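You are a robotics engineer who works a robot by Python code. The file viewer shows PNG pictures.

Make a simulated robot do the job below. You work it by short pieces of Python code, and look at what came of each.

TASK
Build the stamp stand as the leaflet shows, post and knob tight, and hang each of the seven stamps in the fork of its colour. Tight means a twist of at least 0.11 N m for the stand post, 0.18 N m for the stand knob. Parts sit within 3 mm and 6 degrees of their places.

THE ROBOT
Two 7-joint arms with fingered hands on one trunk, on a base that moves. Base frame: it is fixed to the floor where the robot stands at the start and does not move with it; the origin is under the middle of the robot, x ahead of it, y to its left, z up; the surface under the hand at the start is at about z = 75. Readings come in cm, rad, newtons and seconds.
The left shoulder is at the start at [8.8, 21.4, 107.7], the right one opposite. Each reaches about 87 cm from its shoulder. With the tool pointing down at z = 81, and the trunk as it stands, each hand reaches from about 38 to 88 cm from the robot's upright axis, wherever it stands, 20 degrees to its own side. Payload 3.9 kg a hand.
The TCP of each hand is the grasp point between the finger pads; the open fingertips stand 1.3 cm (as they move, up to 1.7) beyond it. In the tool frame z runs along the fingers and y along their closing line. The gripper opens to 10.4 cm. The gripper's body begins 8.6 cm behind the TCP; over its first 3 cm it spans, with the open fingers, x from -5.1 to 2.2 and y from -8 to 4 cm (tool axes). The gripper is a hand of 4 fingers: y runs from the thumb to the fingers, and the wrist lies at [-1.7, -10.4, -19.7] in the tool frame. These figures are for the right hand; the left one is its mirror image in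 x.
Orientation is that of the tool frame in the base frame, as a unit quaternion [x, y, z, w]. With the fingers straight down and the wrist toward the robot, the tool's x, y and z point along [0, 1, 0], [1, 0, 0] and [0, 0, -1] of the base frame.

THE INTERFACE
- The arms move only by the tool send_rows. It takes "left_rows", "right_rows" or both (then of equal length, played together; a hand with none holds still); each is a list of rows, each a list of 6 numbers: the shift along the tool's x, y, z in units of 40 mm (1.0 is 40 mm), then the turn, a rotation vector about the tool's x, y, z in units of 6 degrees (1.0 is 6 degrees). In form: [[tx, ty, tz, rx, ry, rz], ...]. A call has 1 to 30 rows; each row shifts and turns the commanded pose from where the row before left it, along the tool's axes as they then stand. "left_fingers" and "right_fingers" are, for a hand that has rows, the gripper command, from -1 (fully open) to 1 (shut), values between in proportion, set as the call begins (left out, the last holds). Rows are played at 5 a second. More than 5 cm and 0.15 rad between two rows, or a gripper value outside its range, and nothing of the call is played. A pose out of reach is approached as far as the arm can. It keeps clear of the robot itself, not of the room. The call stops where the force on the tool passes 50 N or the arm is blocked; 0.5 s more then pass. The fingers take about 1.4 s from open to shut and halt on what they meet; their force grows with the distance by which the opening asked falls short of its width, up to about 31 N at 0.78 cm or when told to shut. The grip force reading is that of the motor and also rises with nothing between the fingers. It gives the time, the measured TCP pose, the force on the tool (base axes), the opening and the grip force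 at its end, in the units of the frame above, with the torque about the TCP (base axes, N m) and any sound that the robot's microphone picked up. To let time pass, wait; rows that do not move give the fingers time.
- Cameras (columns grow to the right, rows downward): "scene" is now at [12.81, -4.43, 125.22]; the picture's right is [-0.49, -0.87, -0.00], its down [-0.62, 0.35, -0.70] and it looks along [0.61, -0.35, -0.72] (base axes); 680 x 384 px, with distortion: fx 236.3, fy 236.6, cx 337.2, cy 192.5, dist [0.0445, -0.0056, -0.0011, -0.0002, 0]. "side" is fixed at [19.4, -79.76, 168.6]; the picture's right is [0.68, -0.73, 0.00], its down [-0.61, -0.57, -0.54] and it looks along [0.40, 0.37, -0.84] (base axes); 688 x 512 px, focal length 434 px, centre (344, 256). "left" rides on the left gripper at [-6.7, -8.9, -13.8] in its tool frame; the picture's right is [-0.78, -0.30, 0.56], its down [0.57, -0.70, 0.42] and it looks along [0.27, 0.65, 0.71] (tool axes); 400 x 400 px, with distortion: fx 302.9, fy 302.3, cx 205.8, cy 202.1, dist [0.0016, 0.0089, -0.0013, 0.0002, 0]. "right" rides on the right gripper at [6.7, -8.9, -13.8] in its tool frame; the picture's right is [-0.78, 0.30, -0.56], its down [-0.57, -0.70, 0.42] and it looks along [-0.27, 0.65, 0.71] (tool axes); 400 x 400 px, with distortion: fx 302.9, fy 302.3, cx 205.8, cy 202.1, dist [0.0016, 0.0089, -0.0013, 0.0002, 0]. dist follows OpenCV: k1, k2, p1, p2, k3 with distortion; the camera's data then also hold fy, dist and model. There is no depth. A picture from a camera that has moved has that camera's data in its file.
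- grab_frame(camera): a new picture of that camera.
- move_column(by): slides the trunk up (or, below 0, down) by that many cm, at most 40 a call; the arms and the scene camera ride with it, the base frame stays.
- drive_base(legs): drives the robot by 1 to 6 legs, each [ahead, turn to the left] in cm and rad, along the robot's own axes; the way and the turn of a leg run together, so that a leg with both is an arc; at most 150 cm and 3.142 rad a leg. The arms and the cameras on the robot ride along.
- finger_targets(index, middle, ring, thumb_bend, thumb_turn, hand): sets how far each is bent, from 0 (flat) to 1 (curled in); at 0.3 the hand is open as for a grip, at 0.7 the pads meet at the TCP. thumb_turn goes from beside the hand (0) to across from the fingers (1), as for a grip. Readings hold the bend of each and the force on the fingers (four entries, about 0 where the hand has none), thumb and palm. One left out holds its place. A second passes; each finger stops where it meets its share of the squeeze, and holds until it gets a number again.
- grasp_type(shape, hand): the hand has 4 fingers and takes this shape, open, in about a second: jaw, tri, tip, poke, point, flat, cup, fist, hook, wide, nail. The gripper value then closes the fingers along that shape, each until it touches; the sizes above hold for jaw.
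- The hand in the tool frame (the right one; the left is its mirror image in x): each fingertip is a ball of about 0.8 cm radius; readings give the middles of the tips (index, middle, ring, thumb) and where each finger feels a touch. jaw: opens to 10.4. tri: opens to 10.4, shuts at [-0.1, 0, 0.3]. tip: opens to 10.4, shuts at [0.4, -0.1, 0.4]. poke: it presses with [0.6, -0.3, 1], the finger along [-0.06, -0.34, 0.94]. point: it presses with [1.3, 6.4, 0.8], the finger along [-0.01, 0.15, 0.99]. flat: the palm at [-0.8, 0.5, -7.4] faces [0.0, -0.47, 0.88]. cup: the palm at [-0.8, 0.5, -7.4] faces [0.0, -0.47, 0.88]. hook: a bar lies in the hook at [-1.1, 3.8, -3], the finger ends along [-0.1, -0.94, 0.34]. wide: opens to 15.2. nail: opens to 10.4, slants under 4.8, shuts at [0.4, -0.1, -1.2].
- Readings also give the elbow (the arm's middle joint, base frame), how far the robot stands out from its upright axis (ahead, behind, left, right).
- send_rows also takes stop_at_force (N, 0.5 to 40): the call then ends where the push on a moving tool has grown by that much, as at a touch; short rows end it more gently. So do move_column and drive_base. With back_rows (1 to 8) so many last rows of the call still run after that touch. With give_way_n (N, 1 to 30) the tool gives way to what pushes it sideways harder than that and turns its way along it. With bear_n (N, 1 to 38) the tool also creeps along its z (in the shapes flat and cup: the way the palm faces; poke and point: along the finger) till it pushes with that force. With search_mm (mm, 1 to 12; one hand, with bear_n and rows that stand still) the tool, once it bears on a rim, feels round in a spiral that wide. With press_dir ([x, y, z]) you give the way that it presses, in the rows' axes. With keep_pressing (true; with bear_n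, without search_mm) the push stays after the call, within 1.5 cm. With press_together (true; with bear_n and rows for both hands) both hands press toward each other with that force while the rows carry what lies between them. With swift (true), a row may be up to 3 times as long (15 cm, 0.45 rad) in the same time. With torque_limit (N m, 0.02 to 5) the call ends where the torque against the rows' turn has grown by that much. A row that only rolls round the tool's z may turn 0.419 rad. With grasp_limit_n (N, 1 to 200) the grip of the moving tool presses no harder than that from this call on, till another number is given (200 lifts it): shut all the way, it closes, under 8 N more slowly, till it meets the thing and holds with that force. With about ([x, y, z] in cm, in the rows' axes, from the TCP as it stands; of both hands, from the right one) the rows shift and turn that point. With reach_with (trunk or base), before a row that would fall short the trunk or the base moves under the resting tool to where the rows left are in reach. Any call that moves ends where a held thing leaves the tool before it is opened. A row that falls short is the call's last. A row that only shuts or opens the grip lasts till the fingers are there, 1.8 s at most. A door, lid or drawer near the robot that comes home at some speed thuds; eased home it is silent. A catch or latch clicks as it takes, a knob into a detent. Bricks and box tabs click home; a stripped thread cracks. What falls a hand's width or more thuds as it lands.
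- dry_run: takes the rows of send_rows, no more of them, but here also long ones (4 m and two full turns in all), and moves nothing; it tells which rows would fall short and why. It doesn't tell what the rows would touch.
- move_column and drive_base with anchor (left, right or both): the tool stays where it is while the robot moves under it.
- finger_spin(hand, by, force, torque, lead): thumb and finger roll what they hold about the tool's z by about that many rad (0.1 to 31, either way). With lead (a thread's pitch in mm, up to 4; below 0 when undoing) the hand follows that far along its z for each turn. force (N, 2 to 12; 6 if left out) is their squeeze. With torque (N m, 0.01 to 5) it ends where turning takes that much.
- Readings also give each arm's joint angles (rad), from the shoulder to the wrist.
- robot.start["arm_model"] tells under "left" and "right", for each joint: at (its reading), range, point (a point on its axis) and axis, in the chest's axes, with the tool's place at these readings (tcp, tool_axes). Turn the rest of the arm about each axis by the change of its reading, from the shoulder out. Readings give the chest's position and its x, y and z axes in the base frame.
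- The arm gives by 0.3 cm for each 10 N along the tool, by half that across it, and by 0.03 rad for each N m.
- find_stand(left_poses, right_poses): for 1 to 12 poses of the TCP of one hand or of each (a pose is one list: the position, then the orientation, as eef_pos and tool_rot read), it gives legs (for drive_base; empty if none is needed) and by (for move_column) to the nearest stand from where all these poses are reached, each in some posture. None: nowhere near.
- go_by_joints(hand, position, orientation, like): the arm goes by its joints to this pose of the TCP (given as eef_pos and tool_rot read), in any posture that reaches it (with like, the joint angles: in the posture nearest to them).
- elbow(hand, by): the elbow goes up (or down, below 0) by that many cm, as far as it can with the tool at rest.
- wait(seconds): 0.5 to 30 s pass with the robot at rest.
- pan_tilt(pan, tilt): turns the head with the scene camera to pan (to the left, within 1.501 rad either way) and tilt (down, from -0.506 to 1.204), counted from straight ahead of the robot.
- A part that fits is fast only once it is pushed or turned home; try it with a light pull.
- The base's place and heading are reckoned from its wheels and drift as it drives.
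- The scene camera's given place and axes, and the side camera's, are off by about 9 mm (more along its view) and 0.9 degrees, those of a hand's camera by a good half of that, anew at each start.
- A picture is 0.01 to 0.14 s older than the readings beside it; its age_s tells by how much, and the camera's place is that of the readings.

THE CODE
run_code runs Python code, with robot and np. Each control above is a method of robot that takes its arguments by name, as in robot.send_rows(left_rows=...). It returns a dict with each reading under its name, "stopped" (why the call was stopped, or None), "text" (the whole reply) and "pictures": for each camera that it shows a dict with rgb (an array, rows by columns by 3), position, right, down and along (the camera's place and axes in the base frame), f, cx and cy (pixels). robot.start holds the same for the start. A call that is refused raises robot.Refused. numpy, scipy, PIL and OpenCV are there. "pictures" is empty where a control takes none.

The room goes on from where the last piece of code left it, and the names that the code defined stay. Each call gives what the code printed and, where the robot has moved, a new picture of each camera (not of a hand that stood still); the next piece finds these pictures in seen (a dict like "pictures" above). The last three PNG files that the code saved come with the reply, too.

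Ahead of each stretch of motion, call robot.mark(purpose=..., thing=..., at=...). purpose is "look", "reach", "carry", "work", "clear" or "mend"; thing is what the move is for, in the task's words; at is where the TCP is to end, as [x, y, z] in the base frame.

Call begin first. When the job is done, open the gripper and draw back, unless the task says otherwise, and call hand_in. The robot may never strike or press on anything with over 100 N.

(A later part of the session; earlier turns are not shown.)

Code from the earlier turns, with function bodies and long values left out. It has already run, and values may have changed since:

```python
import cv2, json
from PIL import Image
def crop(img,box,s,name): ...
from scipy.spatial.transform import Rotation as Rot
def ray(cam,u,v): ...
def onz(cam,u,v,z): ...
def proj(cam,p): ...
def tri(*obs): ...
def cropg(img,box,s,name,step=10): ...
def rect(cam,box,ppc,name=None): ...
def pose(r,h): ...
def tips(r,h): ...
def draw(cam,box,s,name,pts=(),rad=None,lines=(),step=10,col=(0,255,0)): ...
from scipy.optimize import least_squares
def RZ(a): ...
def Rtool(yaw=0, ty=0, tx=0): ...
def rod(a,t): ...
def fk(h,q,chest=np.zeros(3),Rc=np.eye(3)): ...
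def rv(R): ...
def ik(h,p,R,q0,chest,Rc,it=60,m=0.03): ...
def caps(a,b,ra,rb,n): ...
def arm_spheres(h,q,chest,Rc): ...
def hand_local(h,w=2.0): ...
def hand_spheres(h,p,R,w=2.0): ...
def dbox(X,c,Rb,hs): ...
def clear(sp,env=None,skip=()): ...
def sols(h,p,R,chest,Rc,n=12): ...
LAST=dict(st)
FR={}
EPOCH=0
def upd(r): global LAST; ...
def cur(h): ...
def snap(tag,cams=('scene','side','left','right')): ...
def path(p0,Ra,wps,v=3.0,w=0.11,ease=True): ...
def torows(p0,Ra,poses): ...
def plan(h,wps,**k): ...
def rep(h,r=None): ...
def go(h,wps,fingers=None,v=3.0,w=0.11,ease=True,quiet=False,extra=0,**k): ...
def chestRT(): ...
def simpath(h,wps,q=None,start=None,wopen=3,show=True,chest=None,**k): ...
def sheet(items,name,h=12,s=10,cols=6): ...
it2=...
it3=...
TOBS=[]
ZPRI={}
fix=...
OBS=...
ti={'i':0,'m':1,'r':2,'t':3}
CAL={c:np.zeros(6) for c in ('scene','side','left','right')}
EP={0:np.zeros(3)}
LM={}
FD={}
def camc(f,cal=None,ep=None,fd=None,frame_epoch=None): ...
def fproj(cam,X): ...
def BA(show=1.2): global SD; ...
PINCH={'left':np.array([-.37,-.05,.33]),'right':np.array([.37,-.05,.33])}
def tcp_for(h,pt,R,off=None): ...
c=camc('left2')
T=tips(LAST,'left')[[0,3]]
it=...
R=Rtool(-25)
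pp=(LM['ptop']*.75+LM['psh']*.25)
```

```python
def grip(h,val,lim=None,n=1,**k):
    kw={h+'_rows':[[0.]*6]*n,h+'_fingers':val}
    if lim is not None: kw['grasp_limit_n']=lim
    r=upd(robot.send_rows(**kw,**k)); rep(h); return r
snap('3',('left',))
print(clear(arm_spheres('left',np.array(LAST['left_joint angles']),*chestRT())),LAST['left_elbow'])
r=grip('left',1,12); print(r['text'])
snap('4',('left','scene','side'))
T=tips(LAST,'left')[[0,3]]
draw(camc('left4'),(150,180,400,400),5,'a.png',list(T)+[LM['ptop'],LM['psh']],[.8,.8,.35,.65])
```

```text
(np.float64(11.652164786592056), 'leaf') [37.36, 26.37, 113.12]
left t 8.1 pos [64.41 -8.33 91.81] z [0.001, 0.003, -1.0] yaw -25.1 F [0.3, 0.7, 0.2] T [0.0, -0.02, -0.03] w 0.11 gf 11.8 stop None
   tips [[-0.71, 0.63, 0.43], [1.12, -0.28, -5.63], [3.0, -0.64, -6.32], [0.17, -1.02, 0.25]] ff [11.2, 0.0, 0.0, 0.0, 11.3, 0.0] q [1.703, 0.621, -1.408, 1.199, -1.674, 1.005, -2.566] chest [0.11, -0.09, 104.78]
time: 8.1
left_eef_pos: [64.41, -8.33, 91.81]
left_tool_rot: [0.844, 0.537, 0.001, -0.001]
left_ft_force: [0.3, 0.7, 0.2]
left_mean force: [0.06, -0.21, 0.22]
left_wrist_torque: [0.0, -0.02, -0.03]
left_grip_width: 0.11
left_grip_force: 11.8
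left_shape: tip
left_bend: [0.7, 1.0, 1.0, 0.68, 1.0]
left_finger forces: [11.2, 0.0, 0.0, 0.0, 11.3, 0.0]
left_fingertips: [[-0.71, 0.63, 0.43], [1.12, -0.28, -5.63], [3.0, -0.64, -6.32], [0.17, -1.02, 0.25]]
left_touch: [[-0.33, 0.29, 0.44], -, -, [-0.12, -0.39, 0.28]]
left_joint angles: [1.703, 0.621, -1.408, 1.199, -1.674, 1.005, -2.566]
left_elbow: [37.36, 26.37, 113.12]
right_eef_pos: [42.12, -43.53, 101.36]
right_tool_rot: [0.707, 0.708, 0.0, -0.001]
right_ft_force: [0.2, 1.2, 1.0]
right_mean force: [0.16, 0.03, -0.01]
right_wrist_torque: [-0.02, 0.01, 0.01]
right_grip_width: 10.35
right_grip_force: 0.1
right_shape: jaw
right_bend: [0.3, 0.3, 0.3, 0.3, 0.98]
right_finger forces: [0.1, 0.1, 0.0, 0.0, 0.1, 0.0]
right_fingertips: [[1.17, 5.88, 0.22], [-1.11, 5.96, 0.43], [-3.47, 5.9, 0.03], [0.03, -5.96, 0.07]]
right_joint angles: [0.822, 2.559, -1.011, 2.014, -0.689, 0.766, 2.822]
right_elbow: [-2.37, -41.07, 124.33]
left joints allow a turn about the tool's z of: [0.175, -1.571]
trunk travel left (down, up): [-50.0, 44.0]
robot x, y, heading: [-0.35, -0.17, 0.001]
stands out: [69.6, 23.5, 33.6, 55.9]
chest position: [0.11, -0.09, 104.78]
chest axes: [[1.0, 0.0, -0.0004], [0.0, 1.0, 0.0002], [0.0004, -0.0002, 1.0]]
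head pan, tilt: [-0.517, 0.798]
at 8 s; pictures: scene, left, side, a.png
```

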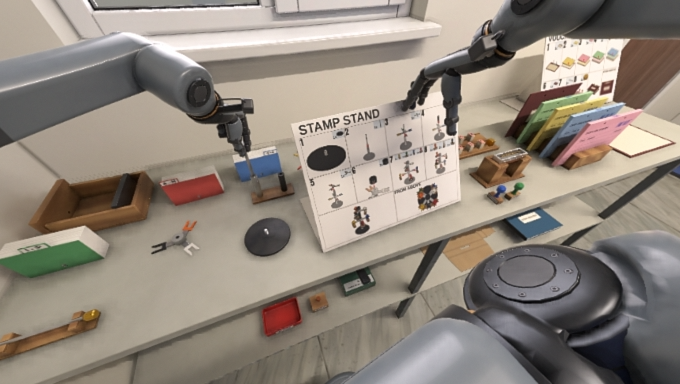

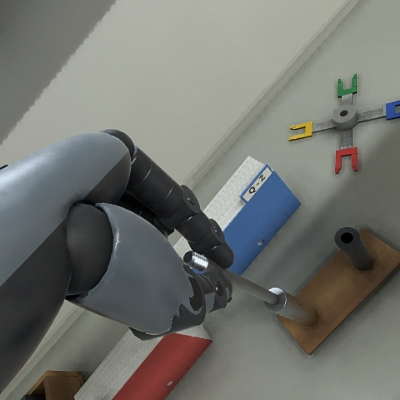

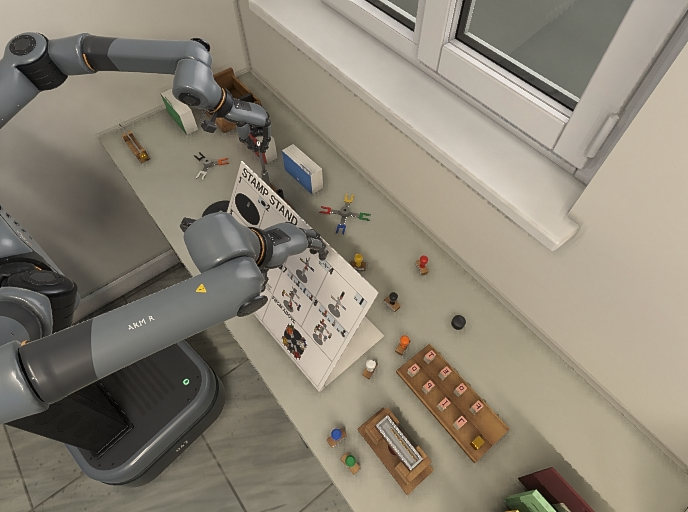

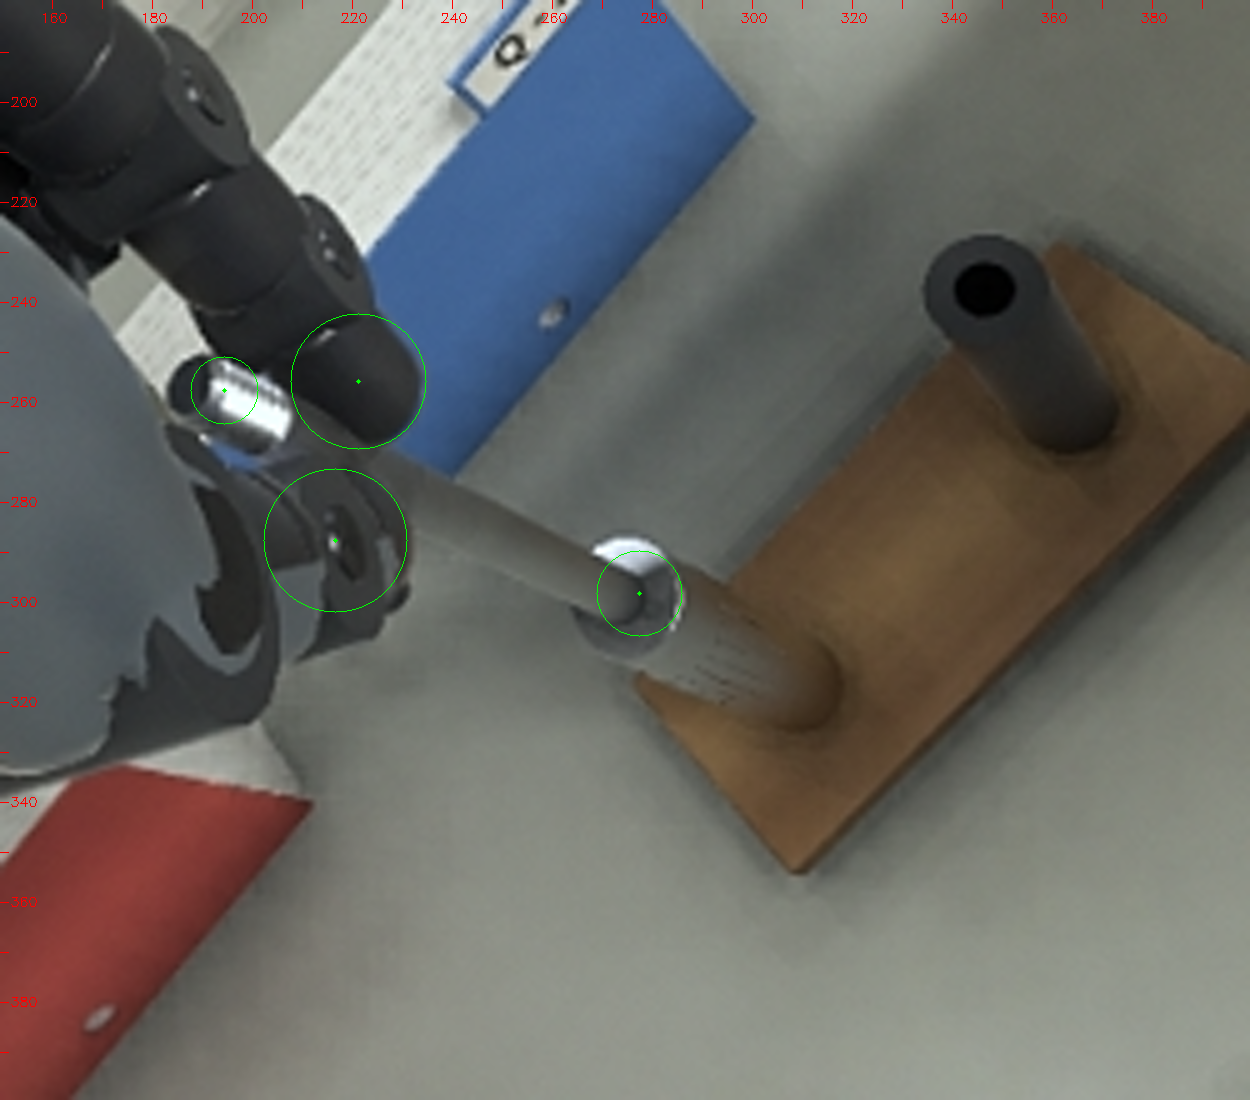

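```python
robot.mark(purpose='carry',thing='stand post',at=[49.85,-5.9,93])
p,R=cur('left')
r=go('left',[(p+[0,0,4.3],Rtool(-25))],v=1.0,extra=2); print(r['left_mean force'],r['left_touch'])
snap('5',('left','scene','side'))
T=tips(LAST,'left')[[0,3]]; p,R=cur('left')
ax=[p+R@np.array([-.22,-.05,z]) for z in (-2.05,8.1,15.7)]
draw(camc('left5'),(150,180,400,400),5,'a.png',ax,[.4,.8,.8])
draw(camc('scene5'),(200,100,320,260),6,'b.png',ax,[.4,.8,.8])
```

```text
left t 10.0 pos [64.3  -8.37 96.15] z [0.001, 0.003, -1.0] yaw -25.2 F [0.2, -0.4, -2.8] T [0.02, -0.02, -0.02] w 0.02 gf 11.9 stop None
   tips [[-0.7, 0.68, 0.43], [1.13, -0.32, -5.74], [3.02, -0.37, -6.46], [-0.03, -1.0, 0.32]] ff [12.3, 0.0, 0.0, 0.0, 12.0, 0.0] q [1.752, 0.628, -1.37, 1.166, -1.627, 1.07, -2.611] chest [0.11, -0.09, 104.78]
[0.0, 0.41, -1.44] [[-0.38, 0.32, 0.34], None, None, [-0.09, -0.42, 0.33]]
at 10 s; pictures: scene, left, side, a.png, b.png
```

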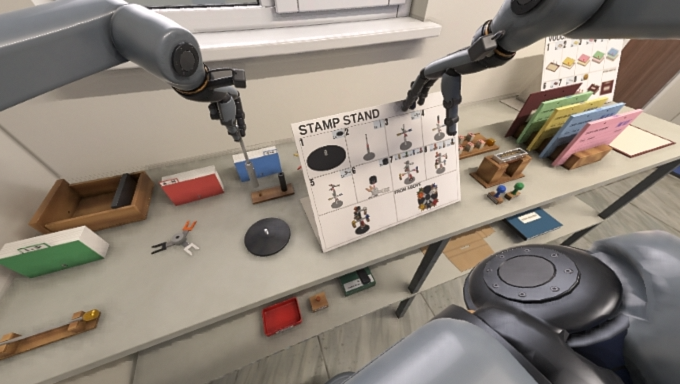

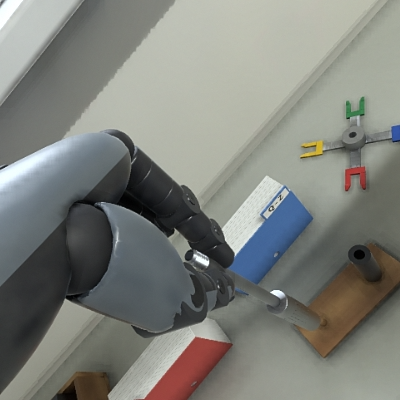

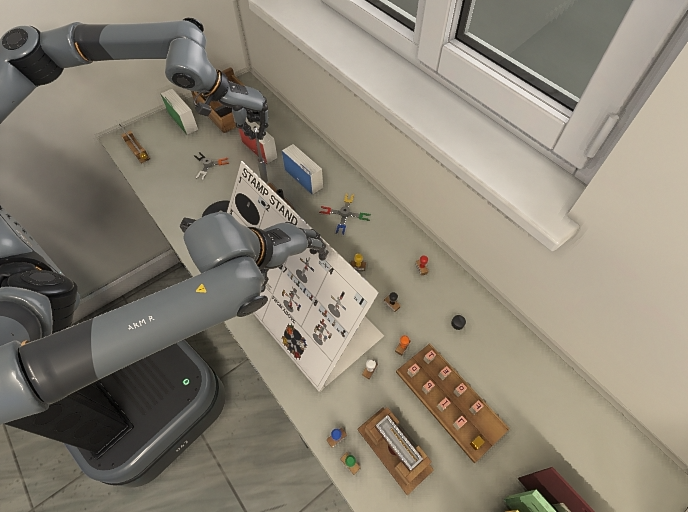

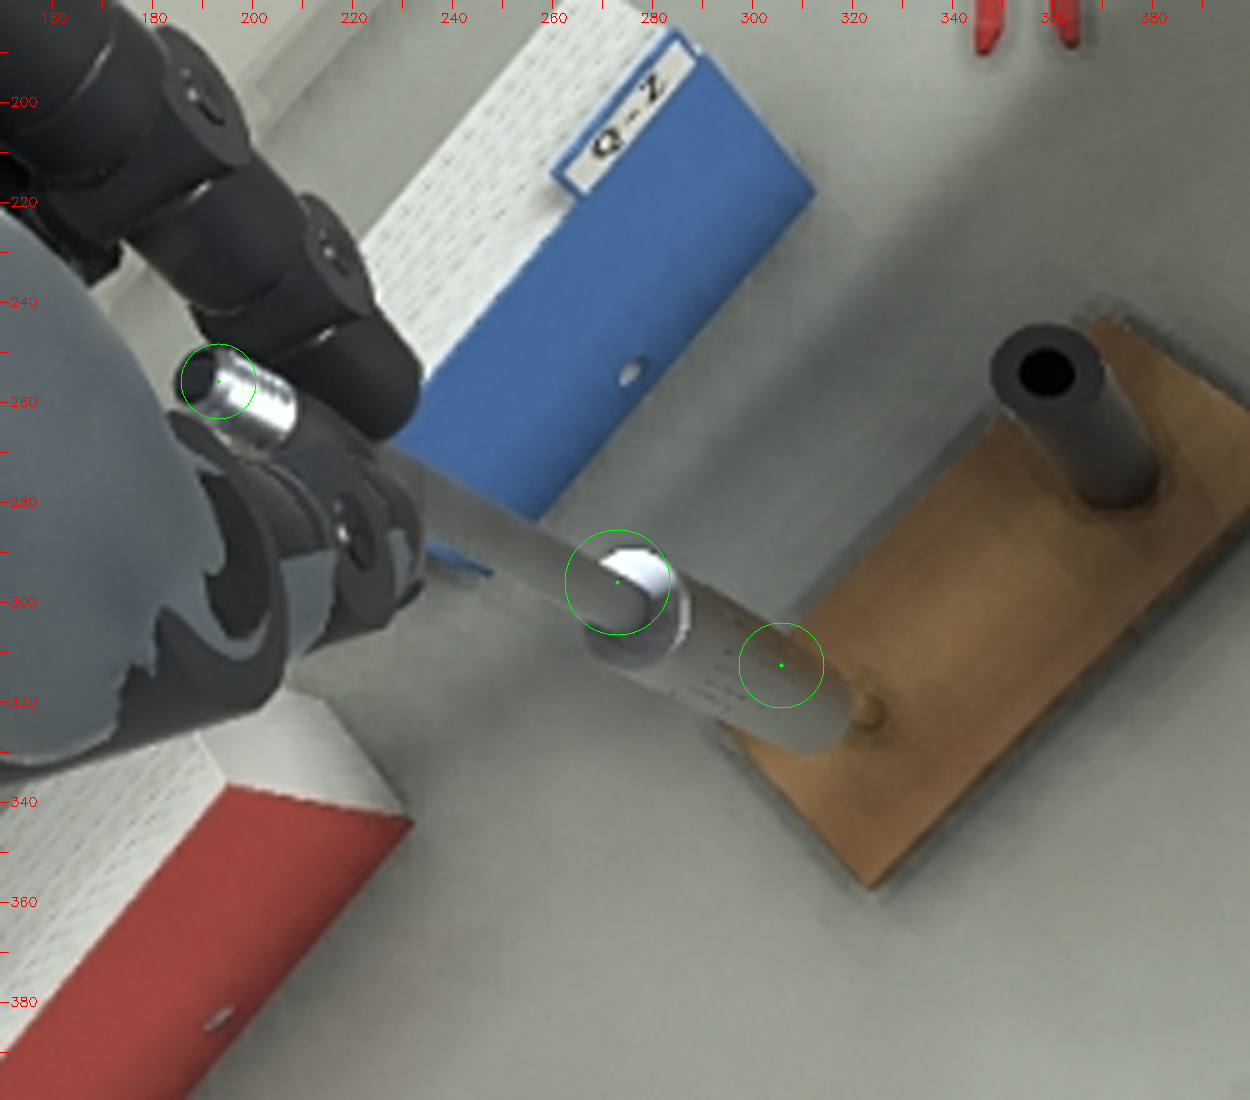

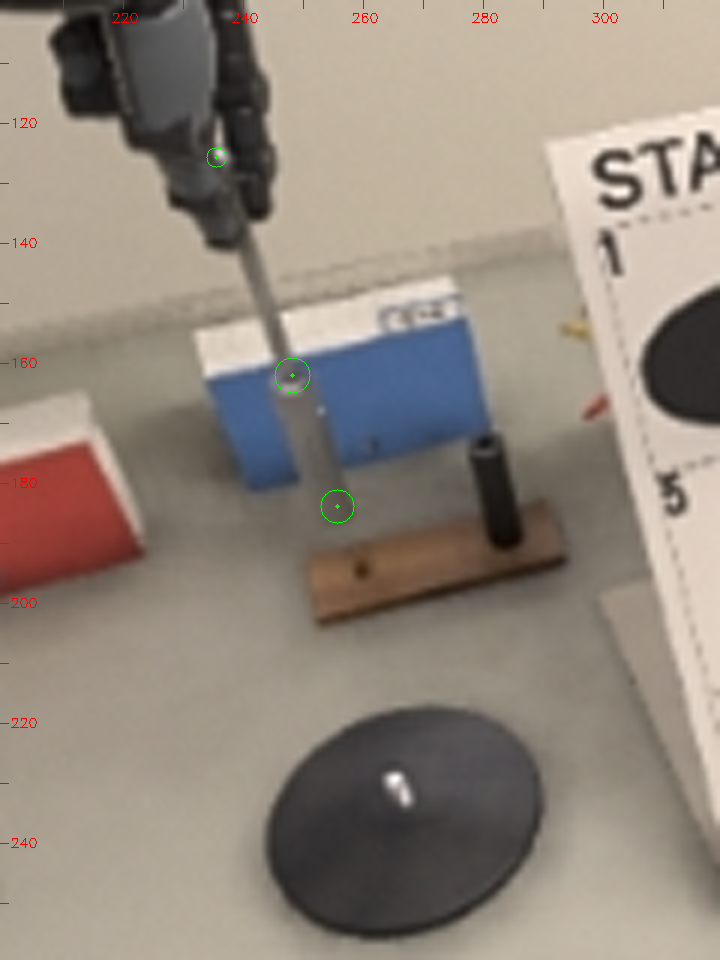

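```python
def intool(f,h,u,v,z):
    c=camc(f); p,R=pose(FR[f]['rd'],h); R=R.as_matrix(); o=R.T@(c['position']-p); d=R.T@ray(c,u,v)
    return o+d*(z-o[2])/d[2]
a=intool('left5','left',276.5,301,8.1); b=intool('left5','left',310.5,321,15.7); t=intool('left5','left',188.5,254.8,-2.15); print(t,a,b)
def align(R,vt,vw):
    a=R@vt/np.linalg.norm(vt); vw=np.array(vw,float)/np.linalg.norm(vw); x=np.cross(a,vw); s=np.linalg.norm(x)
    return Rot.from_rotvec(x/s*np.arctan2(s,a@vw)).as_matrix()@R if s>1e-9 else R
pin=np.array([-.23,-.05,.33]); axis_t=b-pin; print(np.degrees(np.arctan2(axis_t[:2],axis_t[2])))
Rp=align(Rtool(-15),axis_t,[0,0,-1]); tgt=LM['stud']+[0,0,1.3]
go('left',[(tgt-Rp@b,Rp)],v=2.2)
snap('6',('left','scene','side'))
p,R=cur('left'); ax=[p+R@x for x in (a,b)]+[LM['stud']]; print(ax)
draw(camc('left6'),(230,240,400,400),7,'a.png',ax,[.8,.8,.4])
draw(camc('scene6'),(220,160,310,260),9,'b.png',ax,[.8,.8,.4])
```

```text
[-0.03  0.09 -2.15] [-0.3  -0.52  8.1 ] [-0.23 -0.89 15.7 ]
[ 0.01 -3.12]
left t 12.3 pos [49.86 -5.9  95.43] z [0.048, -0.026, -0.999] yaw -15.1 F [0.4, -0.2, -1.7] T [0.05, -0.02, -0.01] w 0.02 gf 12.0 stop None
   tips [[-0.7, 0.68, 0.43], [1.13, -0.32, -5.74], [3.02, -0.37, -6.46], [-0.03, -1.0, 0.32]] ff [12.1, 0.0, 0.0, 0.1, 12.0, 0.1] q [1.871, 0.897, -1.415, 1.861, -1.805, 1.197, -1.927] chest [0.1, -0.08, 104.75]
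[array([49.67, -6.27, 87.32]), array([49.7 , -6.3 , 79.71]), array([49.72, -6.1 , 78.34])]
at 12 s; pictures: scene, left, side, a.png, b.png
```

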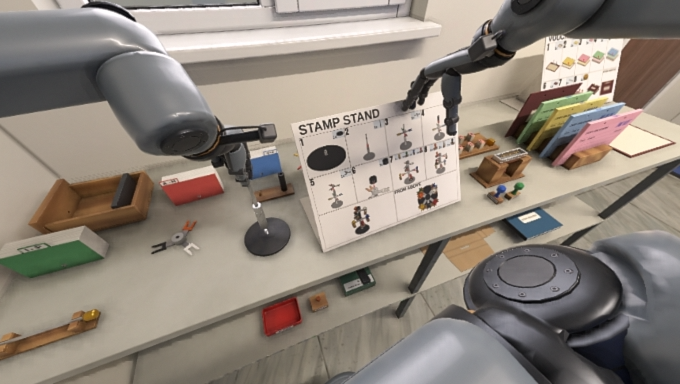

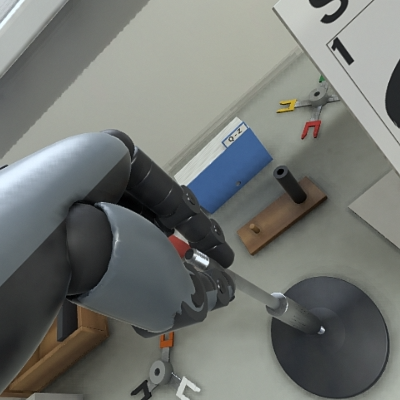

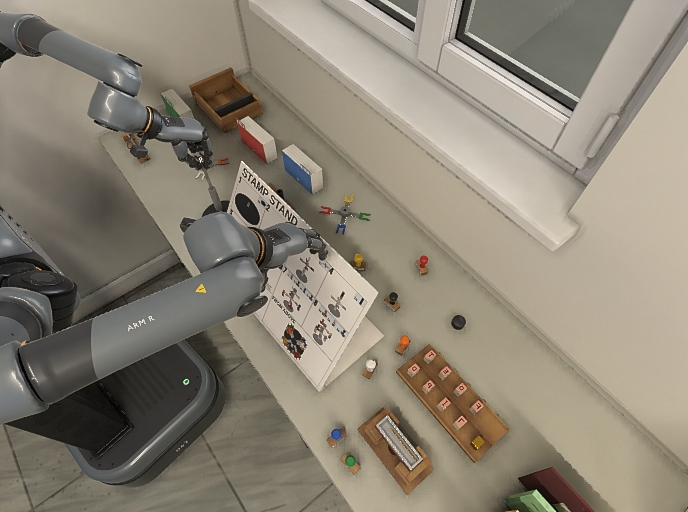

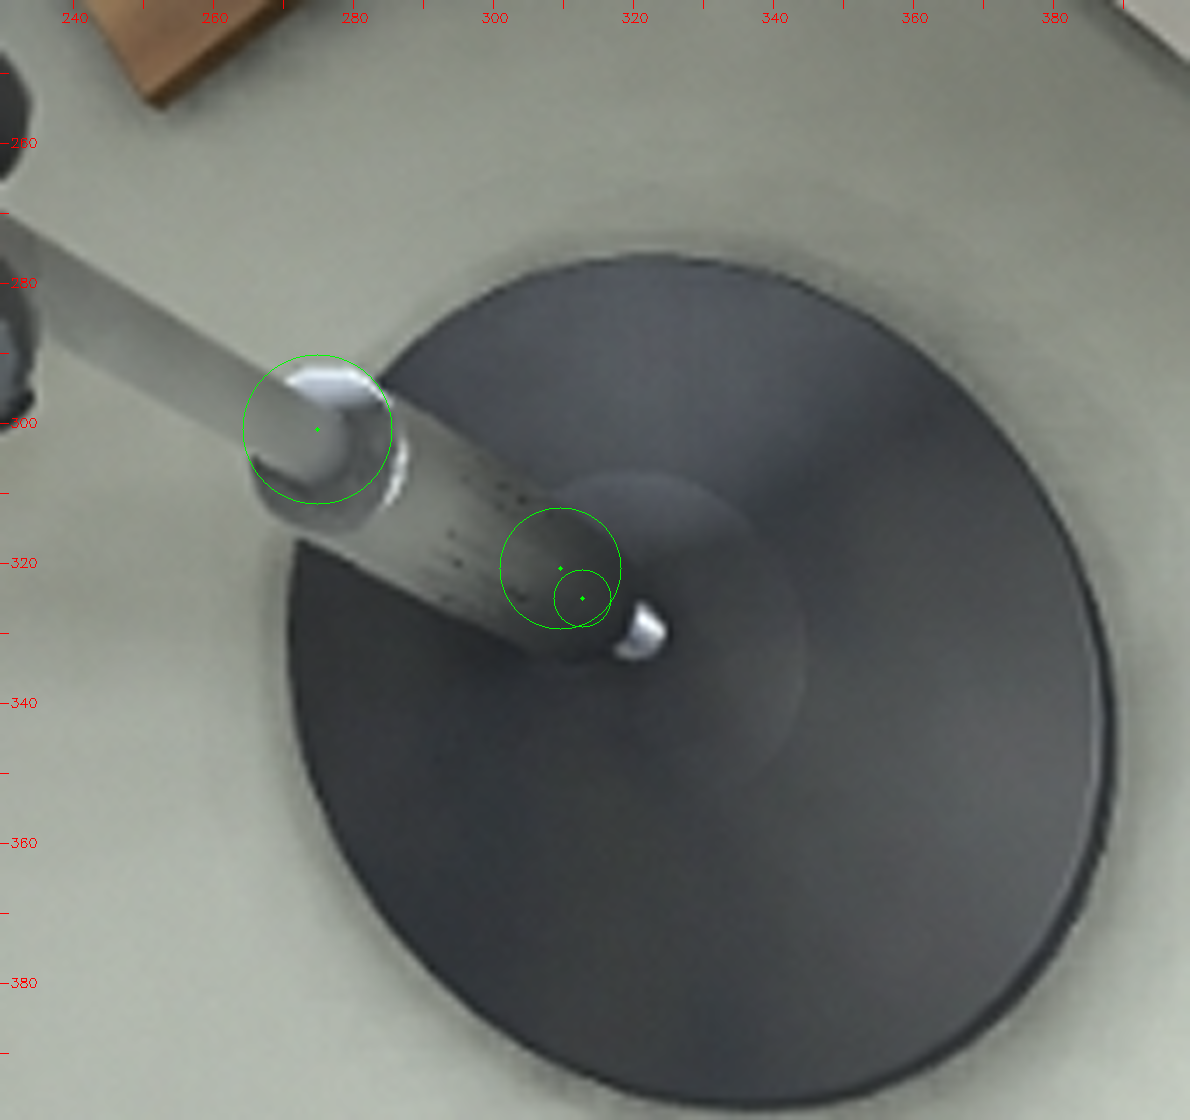

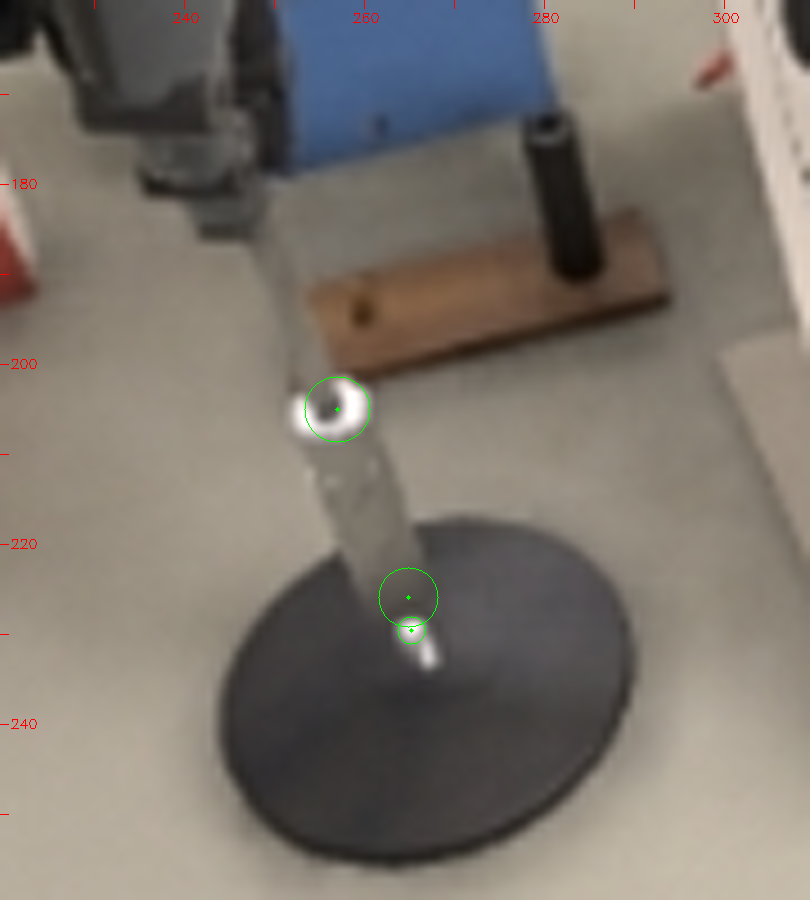

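```python
from scipy.ndimage import map_coordinates, gaussian_filter
def ring(c,r,n=(0,0,1),N=48,a0=0,a1=360):
    n=np.array(n,float);n/=np.linalg.norm(n); u=np.cross([0,1,0],n) if abs(n[1])<.9 else np.cross([1,0,0],n);u/=np.linalg.norm(u);v=np.cross(n,u)
    t=np.radians(np.linspace(a0,a1,N+1))[:,None]; return np.array(c)+r*(np.cos(t)*u+np.sin(t)*v)
def cyl(cam,a,b,r):
    a=np.array(a,float);b=np.array(b,float);n=(b-a)/np.linalg.norm(b-a); s=np.cross(n,a-cam['position']);s/=np.linalg.norm(s)
    return [ring(a,r,n),ring(b,r,n),[a+s*r,b+s*r],[a-s*r,b-s*r]]
def ov(f,box,s,name,lines=(),pts=(),gain=1.0,gamma=1.0,cols=None):
    c=camc(f); im=c['rgb']
    if gain!=1 or gamma!=1: im=(np.clip(im/255.*gain,0,1)**gamma*255).astype(np.uint8)
    cropg(im,box,s,name); im=np.array(Image.open(name)).copy()
    for i,l in enumerate(lines):
        q=((fproj(c,np.array(l))-box[:2]+.5)*s-.5)*16; cv2.polylines(im,[q.astype(np.int32)],False,cols[i] if cols else (0,255,0),1,cv2.LINE_AA,4)
    for p in pts:
        q=(fproj(c,np.array(p))[0]-box[:2]+.5)*s; cv2.circle(im,(int(q[0]),int(q[1])),2,(255,0,255),-1)
    Image.fromarray(im).save(name)
def edges(f,uv,nrm,w=4,sign=0):
    im=gaussian_filter(FR[f]['rgb'].astype(float),(.6,.6,0)); t=np.arange(-w,w+.01,.2); out=[];mag=[]
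    for a,n in zip(uv,nrm):
        q=a+t[:,None]*n; pr=np.stack([map_coordinates(im[...,k],[q[:,1],q[:,0]],order=1,mode='nearest') for k in range(3)],1)
        g=np.gradient(gaussian_filter(pr,(2,0)),axis=0)*5; g=np.linalg.norm(g,axis=1) if sign==0 else sign*g.sum(1)/1.73
        i=g.argmax(); out.append(q[i]); mag.append(g[i] if 0<i<len(t)-1 else 0)
    return np.array(out),np.array(mag)
def fitbase(f,c0,r=5.5,zt=75.6,zb=75.2,fixr=False):
    cam=camc(f); c=np.array(c0[:2],float)
    for w in (5,2.5):
        th=np.radians(np.arange(0,360,5)); d=np.c_[np.cos(th),np.sin(th)]
        near=((cam['position'][:2]-c-r*d)*d).sum(1)>0; z=np.where(near,zb,zt)
        uv=fproj(cam,np.c_[c+r*d,z]); n=fproj(cam,np.c_[c+(r+.05)*d,z])-uv; n/=np.linalg.norm(n,axis=1)[:,None]
        H,W=cam['rgb'].shape[:2]; e,m=edges(f,uv,n,w,1); ok=(m>12)&(e[:,0]>3)&(e[:,1]>3)&(e[:,0]<W-3)&(e[:,1]<H-3)
        X=np.array([onz(cam,u,v,zz)[:2] for (u,v),zz in zip(e[ok],z[ok])])
        s=least_squares(lambda x:np.linalg.norm(X-x[:2],axis=1)-(r if fixr else x[2]),np.r_[c,r],loss='cauchy',f_scale=.04); c=s.x[:2]; r=r if fixr else s.x[2]
    return c,r,ok.sum(),np.median(np.abs(s.fun))
for f in ['left0','left1','left6','scene0','scene6']: print(f,fitbase(f,LM['stud']))
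it=[(n,'left6',*proj(camc('left6'),LM[n])) for n in ['spT','s4','rk1','rk2','bb1','bb2','bh','TL','ft','s3']]
sheet(it,'c.png',cols=5)
```

```text
left0 (array([49.76, -5.95]), np.float64(5.639662542500026), np.int64(72), np.float64(0.01436047524027595))
left1 (array([49.75, -6.02]), np.float64(5.644629764528065), np.int64(28), np.float64(0.010767557637494818))
left6 (array([49.58, -6.12]), np.float64(5.649254218538826), np.int64(66), np.float64(0.010508231337390761))
scene0 (array([50.05, -6.13]), np.float64(5.645465559722926), np.int64(72), np.float64(0.02976903644145512))
scene6 (array([50.07, -6.12]), np.float64(5.646783218994363), np.int64(68), np.float64(0.026301082757627547))
at 12 s; pictures: c.png
```

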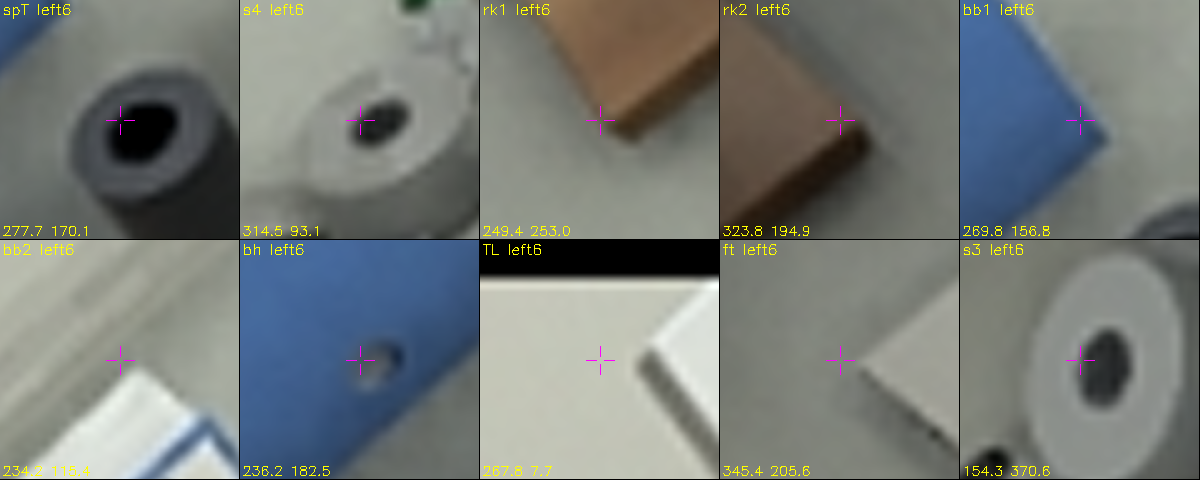

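```python
for n,u,v in [('spT',279.8,171.3),('s4',316.3,93.3),('rk1',251.9,255.1),('rk2',326.9,196.9),('bb1',272.7,158.5),('bb2',235.8,116.0),('bh',237.9,183.0),('TL',271.3,8.0),('ft',347.2,206.1),('s3',156.7,371.5)]: OBS.append((n,'left6',u,v,.4))
def sideedges(f,a,b,r,w=4,n=14):
    cam=camc(f); out=[]
    for l in cyl(cam,a,b,r)[2:]:
        X=np.linspace(l[0],l[1],n); uv=fproj(cam,X); d=uv[-1]-uv[0]; d/=np.linalg.norm(d); nr=np.array([-d[1],d[0]])
        e,m=edges(f,uv,[nr]*n,w); out.append(e[m>6])
    return out
def fitaxis(segs,x0,z0,z1,fixtilt=False,it=2):
    # x: xy at z0, xy at z1 ; segs: (frame,za,zb,r)
    x=np.array(x0,float); rr={s[3]:s[3] for s in segs}; keys=list(rr)
    pt=lambda x,z: np.r_[x[:2]+(x[2:4]-x[:2])*(z-z0)/(z1-z0),z]
    for k in range(it):
        data=[(camc(f),r,sideedges(f,pt(x,za),pt(x,zb),rr[r],4 if k==0 else 2)) for f,za,zb,r in segs]
        data=[(c,r,np.array([ray(c,*e) for e in np.vstack(E)])) for c,r,E in data]
        def res(y):
            a,b=pt(y,z0),pt(y,z1); n=(b-a)/np.linalg.norm(b-a); o=[]
            for c,r,D_ in data:
                m=np.cross(D_,n); m/=np.linalg.norm(m,axis=1)[:,None]; o.append(np.abs(m@(a-c['position']))-y[4+keys.index(r)])
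            return np.r_[np.concatenate(o),(y[:4]-x0)*.03]
        s=least_squares(res,np.r_[x[:4],[rr[k] for k in keys]],loss='cauchy',f_scale=.04); x=s.x; rr={k:x[4+i] for i,k in enumerate(keys)}
    return x,np.median(np.abs(s.fun))
c6=camc('left6')
sh=onz(c6,276.5,303.3,87.3); print('shoulder',sh)
x,e=fitaxis([('left6',92,88.5,.4),('left6',86.5,81,.87)],np.r_[sh[:2],sh[:2]],87.3,79.7); print(x,e)
xs,e=fitaxis([('scene6',86,81,.87)],np.r_[sh[:2],sh[:2]],87.3,79.7); print(xs,e)
A=np.r_[x[:2],87.3];B=np.r_[x[2:4],79.7]
ov('left6',(230,260,350,350),10,'a.png',cyl(c6,A,B,x[5])+cyl(c6,(49.58,-6.12,78.3),(49.58,-6.12,76.8),.38),gain=1.5,gamma=.7)
ov('scene6',(235,190,295,260),14,'b.png',cyl(camc('scene6'),A+[.45,0,0],B+[.45,0,0],x[5])+cyl(camc('scene6'),(50.07,-6.12,78.3),(50.07,-6.12,76.8),.38),gain=1.2,gamma=.8)
```

```text
shoulder [49.45 -6.24 87.3 ]
[48.61 -6.76 51.42 -5.82  1.33  1.32] 0.00010918926052572164
[47.55 -6.03 49.5  -6.05  0.89] 0.019371420796480354
at 12 s; pictures: a.png, b.png
```

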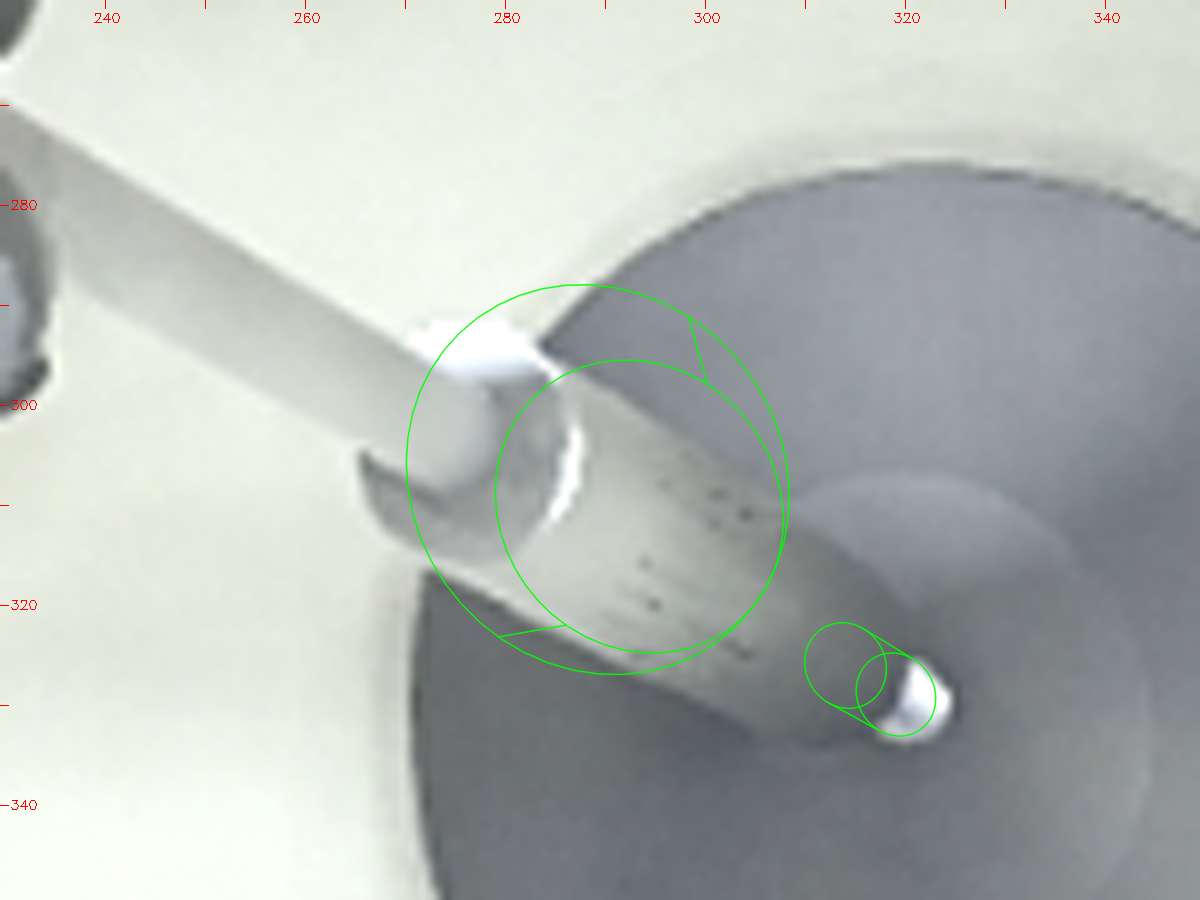

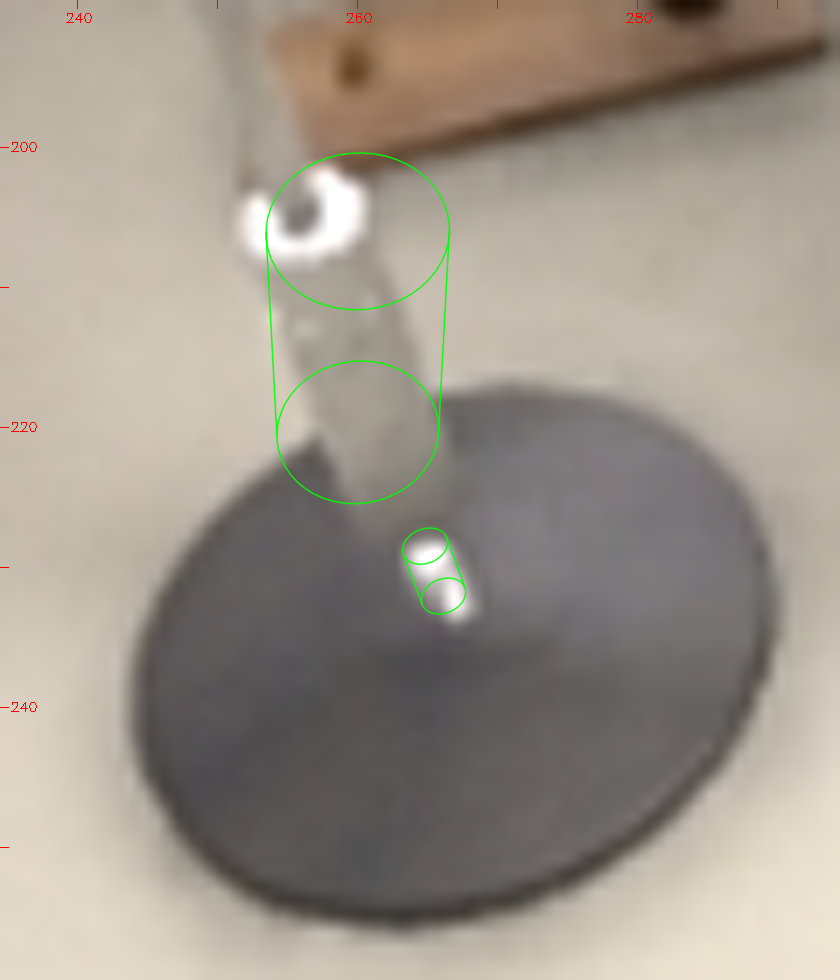

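```python
for f in ['left0','left1','left6','scene0']:
    c=fitbase(f,LM['stud'])[0]; u,v=proj(camc(f),np.r_[c,75.5]); OBS.append(('basec',f,u,v,.3))
BA()
for n in ['ptop','psh','spT','stud','basec','s4','s3','rk1','bb1','ft']: print(n,LM[n],SD[n])
c6=camc('left6'); cs=camc('scene6')
print(tri((c6,276.5,303.3),(cs,256.2,204.8)),tri((c6,310.5,324),(cs,263.6,225.3)))
A=onz(c6,276.5,303.3,87.3);B=onz(c6,310.5,324,79.7); print(A,B); bc=LM['basec']
ov('left6',(230,260,350,350),10,'a.png',cyl(c6,A,B,.88)+cyl(c6,np.r_[bc[:2],78.2],np.r_[bc[:2],76.6],.38),gain=1.5,gamma=.7)
ov('scene6',(235,190,295,260),14,'b.png',cyl(cs,A,B,.88)+cyl(cs,np.r_[bc[:2],78.2],np.r_[bc[:2],76.6],.38),gain=1.2,gamma=.8)
```

```text
scene [ 0.59 -0.1  -1.05] [-0.35  0.09 -0.1 ] sd [0.18 0.16 0.1 ] [0.19 0.17 0.11]
side [ 0.23 -0.15  0.89] [-0.15 -0.36  0.49] sd [0.41 0.32 0.4 ] [0.18 0.21 0.19]
left [-0.36 -0.55  0.37] [-0.26 -0.57 -0.05] sd [0.07 0.07 0.11] [0.18 0.17 0.15]
right [0.33 0.18 0.  ] [-0.1   0.13  0.08] sd [0.15 0.15 0.45] [0.37 0.38 0.4 ]
EP {0: (array([0., 0.]), np.float64(0.0))} cost 42.73183573826435
[('tip', 'left0', [1.4, 0.6]), ('tip', 'left1', [-2.0, -0.2]), ('bb2', 'side0', [-0.3, 1.5])]
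ptop [64.21 -8.55 93.76] [0.12 0.06 0.15]
psh [63.95 -8.62 83.56] [0.13 0.07 0.18]
spT [ 62.82 -15.44  82.29] [0.12 0.06 0.15]
stud [49.7  -6.1  78.21] [0.11 0.08 0.24]
basec [49.67 -6.07 75.84] [0.12 0.07 0.21]
s4 [ 73.05 -29.06  76.83] [0.18 0.11 0.2 ]
s3 [59.01 12.66 77.15] [0.19 0.19 0.27]
rk1 [62.16 -5.8  75.61] [0.14 0.08 0.22]
bb1 [ 71.73 -17.84  75.42] [0.22 0.1  0.29]
ft [ 57.41 -17.89  75.7 ] [0.15 0.08 0.26]
(array([49.59, -6.15, 87.39]), array([0.04, 0.04])) (array([49.47, -6.11, 80.17]), array([0.05, 0.05]))
[49.62 -6.16 87.3 ] [49.62 -6.09 79.7 ]
at 12 s; pictures: a.png, b.png
```

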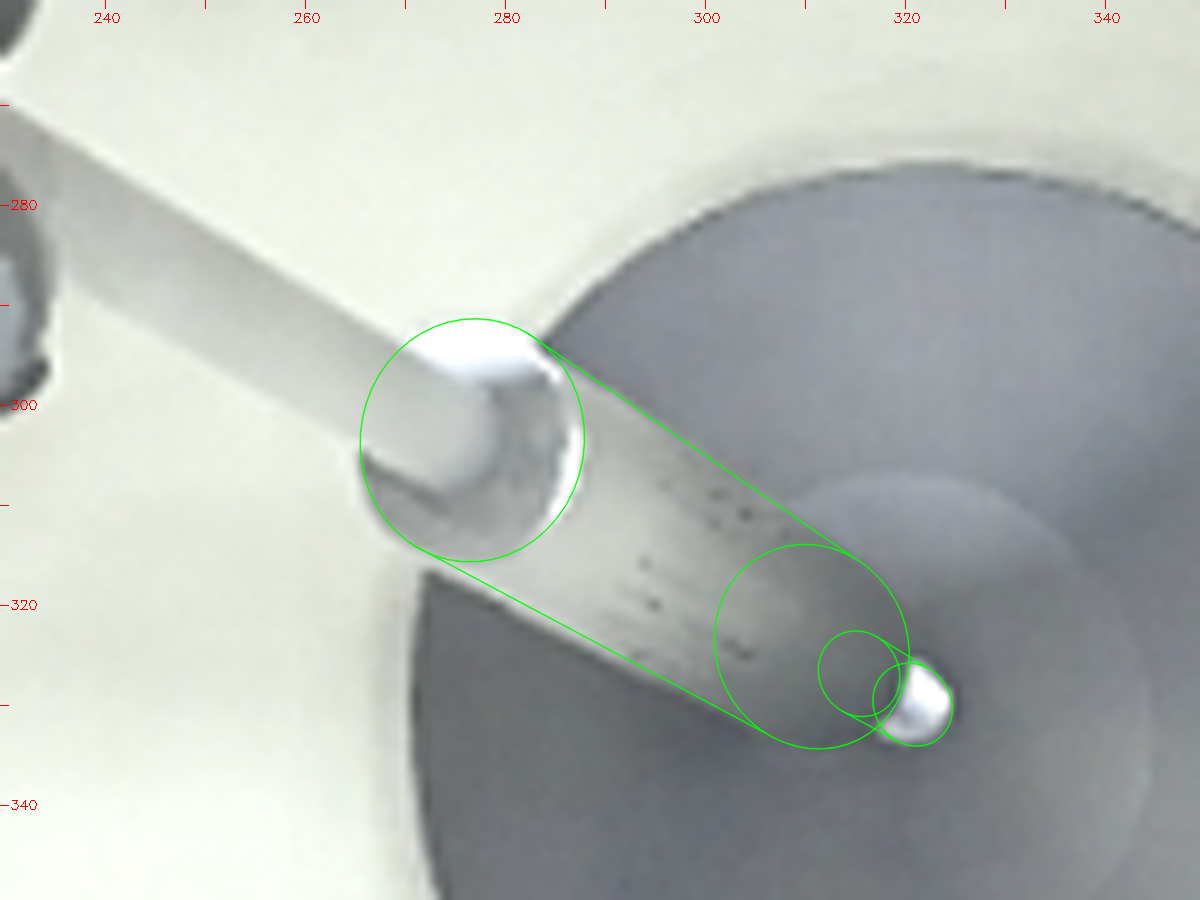

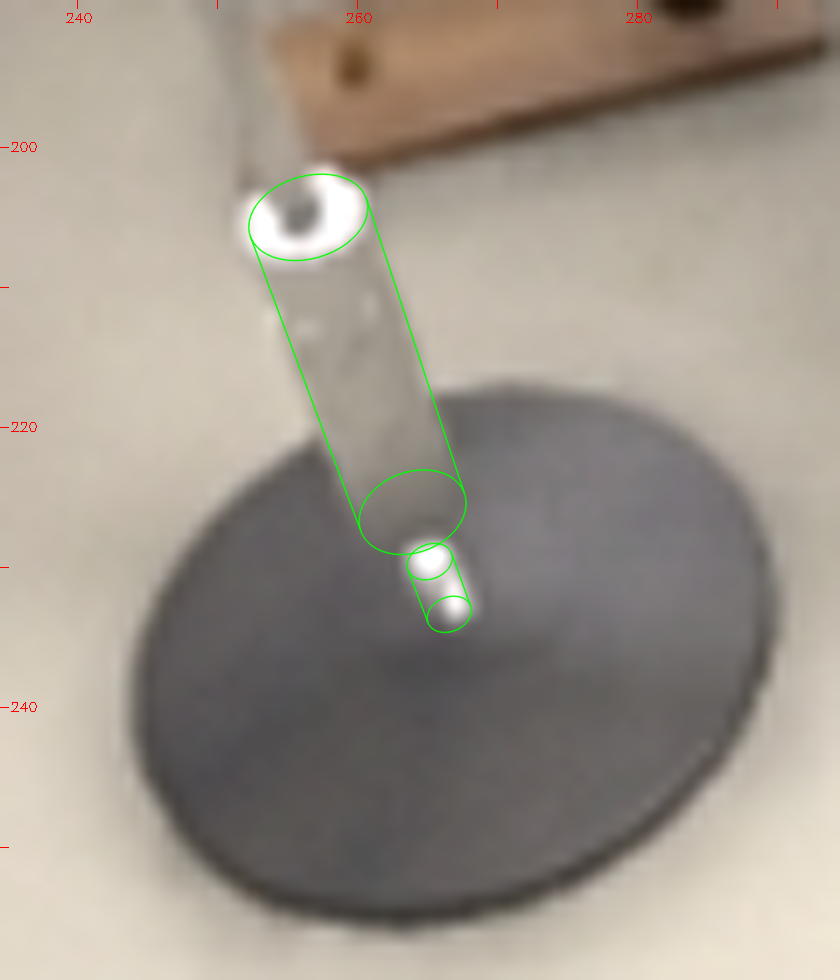

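```python
p,R=cur('left')
r=go('left',[(p+[.08,0,-2.8],None)],v=.3,ease=False,stop_at_force=3); print(r['left_touch'])
snap('7',('left','scene'))
p2,R2=cur('left'); d=p2-p; print(d)
ov('left7',(230,260,360,360),9,'a.png',cyl(camc('left7'),A+d,B+d,.88)+cyl(camc('left7'),np.r_[bc[:2],78.2],np.r_[bc[:2],76.6],.38),gain=1.5,gamma=.7)
ov('scene7',(235,190,295,260),14,'b.png',cyl(cs,A+d,B+d,.88),gain=1.2,gamma=.8)
```

```text
left t 14.8 pos [49.84 -5.89 93.04] z [0.048, -0.024, -0.999] yaw -15.2 F [-1.6, -1.7, -2.2] T [0.04, 0.02, 0.03] w 0.03 gf 12.2 stop stopped in row 10 (left hand): the force on the tool changed by as much as was asked; the commanded pose now lies on the row's line, as far along as the tool got
   tips [[-0.7, 0.68, 0.43], [1.13, -0.32, -5.74], [3.02, -0.37, -6.46], [-0.03, -1.0, 0.32]] ff [12.8, 0.0, 0.0, 0.0, 12.8, 0.1] q [1.841, 0.881, -1.438, 1.876, -1.854, 1.175, -1.894] chest [0.06, -0.11, 104.74]
[[-0.54, 0.26, 0.4], None, None, [-0.25, -0.55, 0.32]]
[-0.02  0.01 -2.39]
at 15 s; pictures: scene, left, side, a.png, b.png
```

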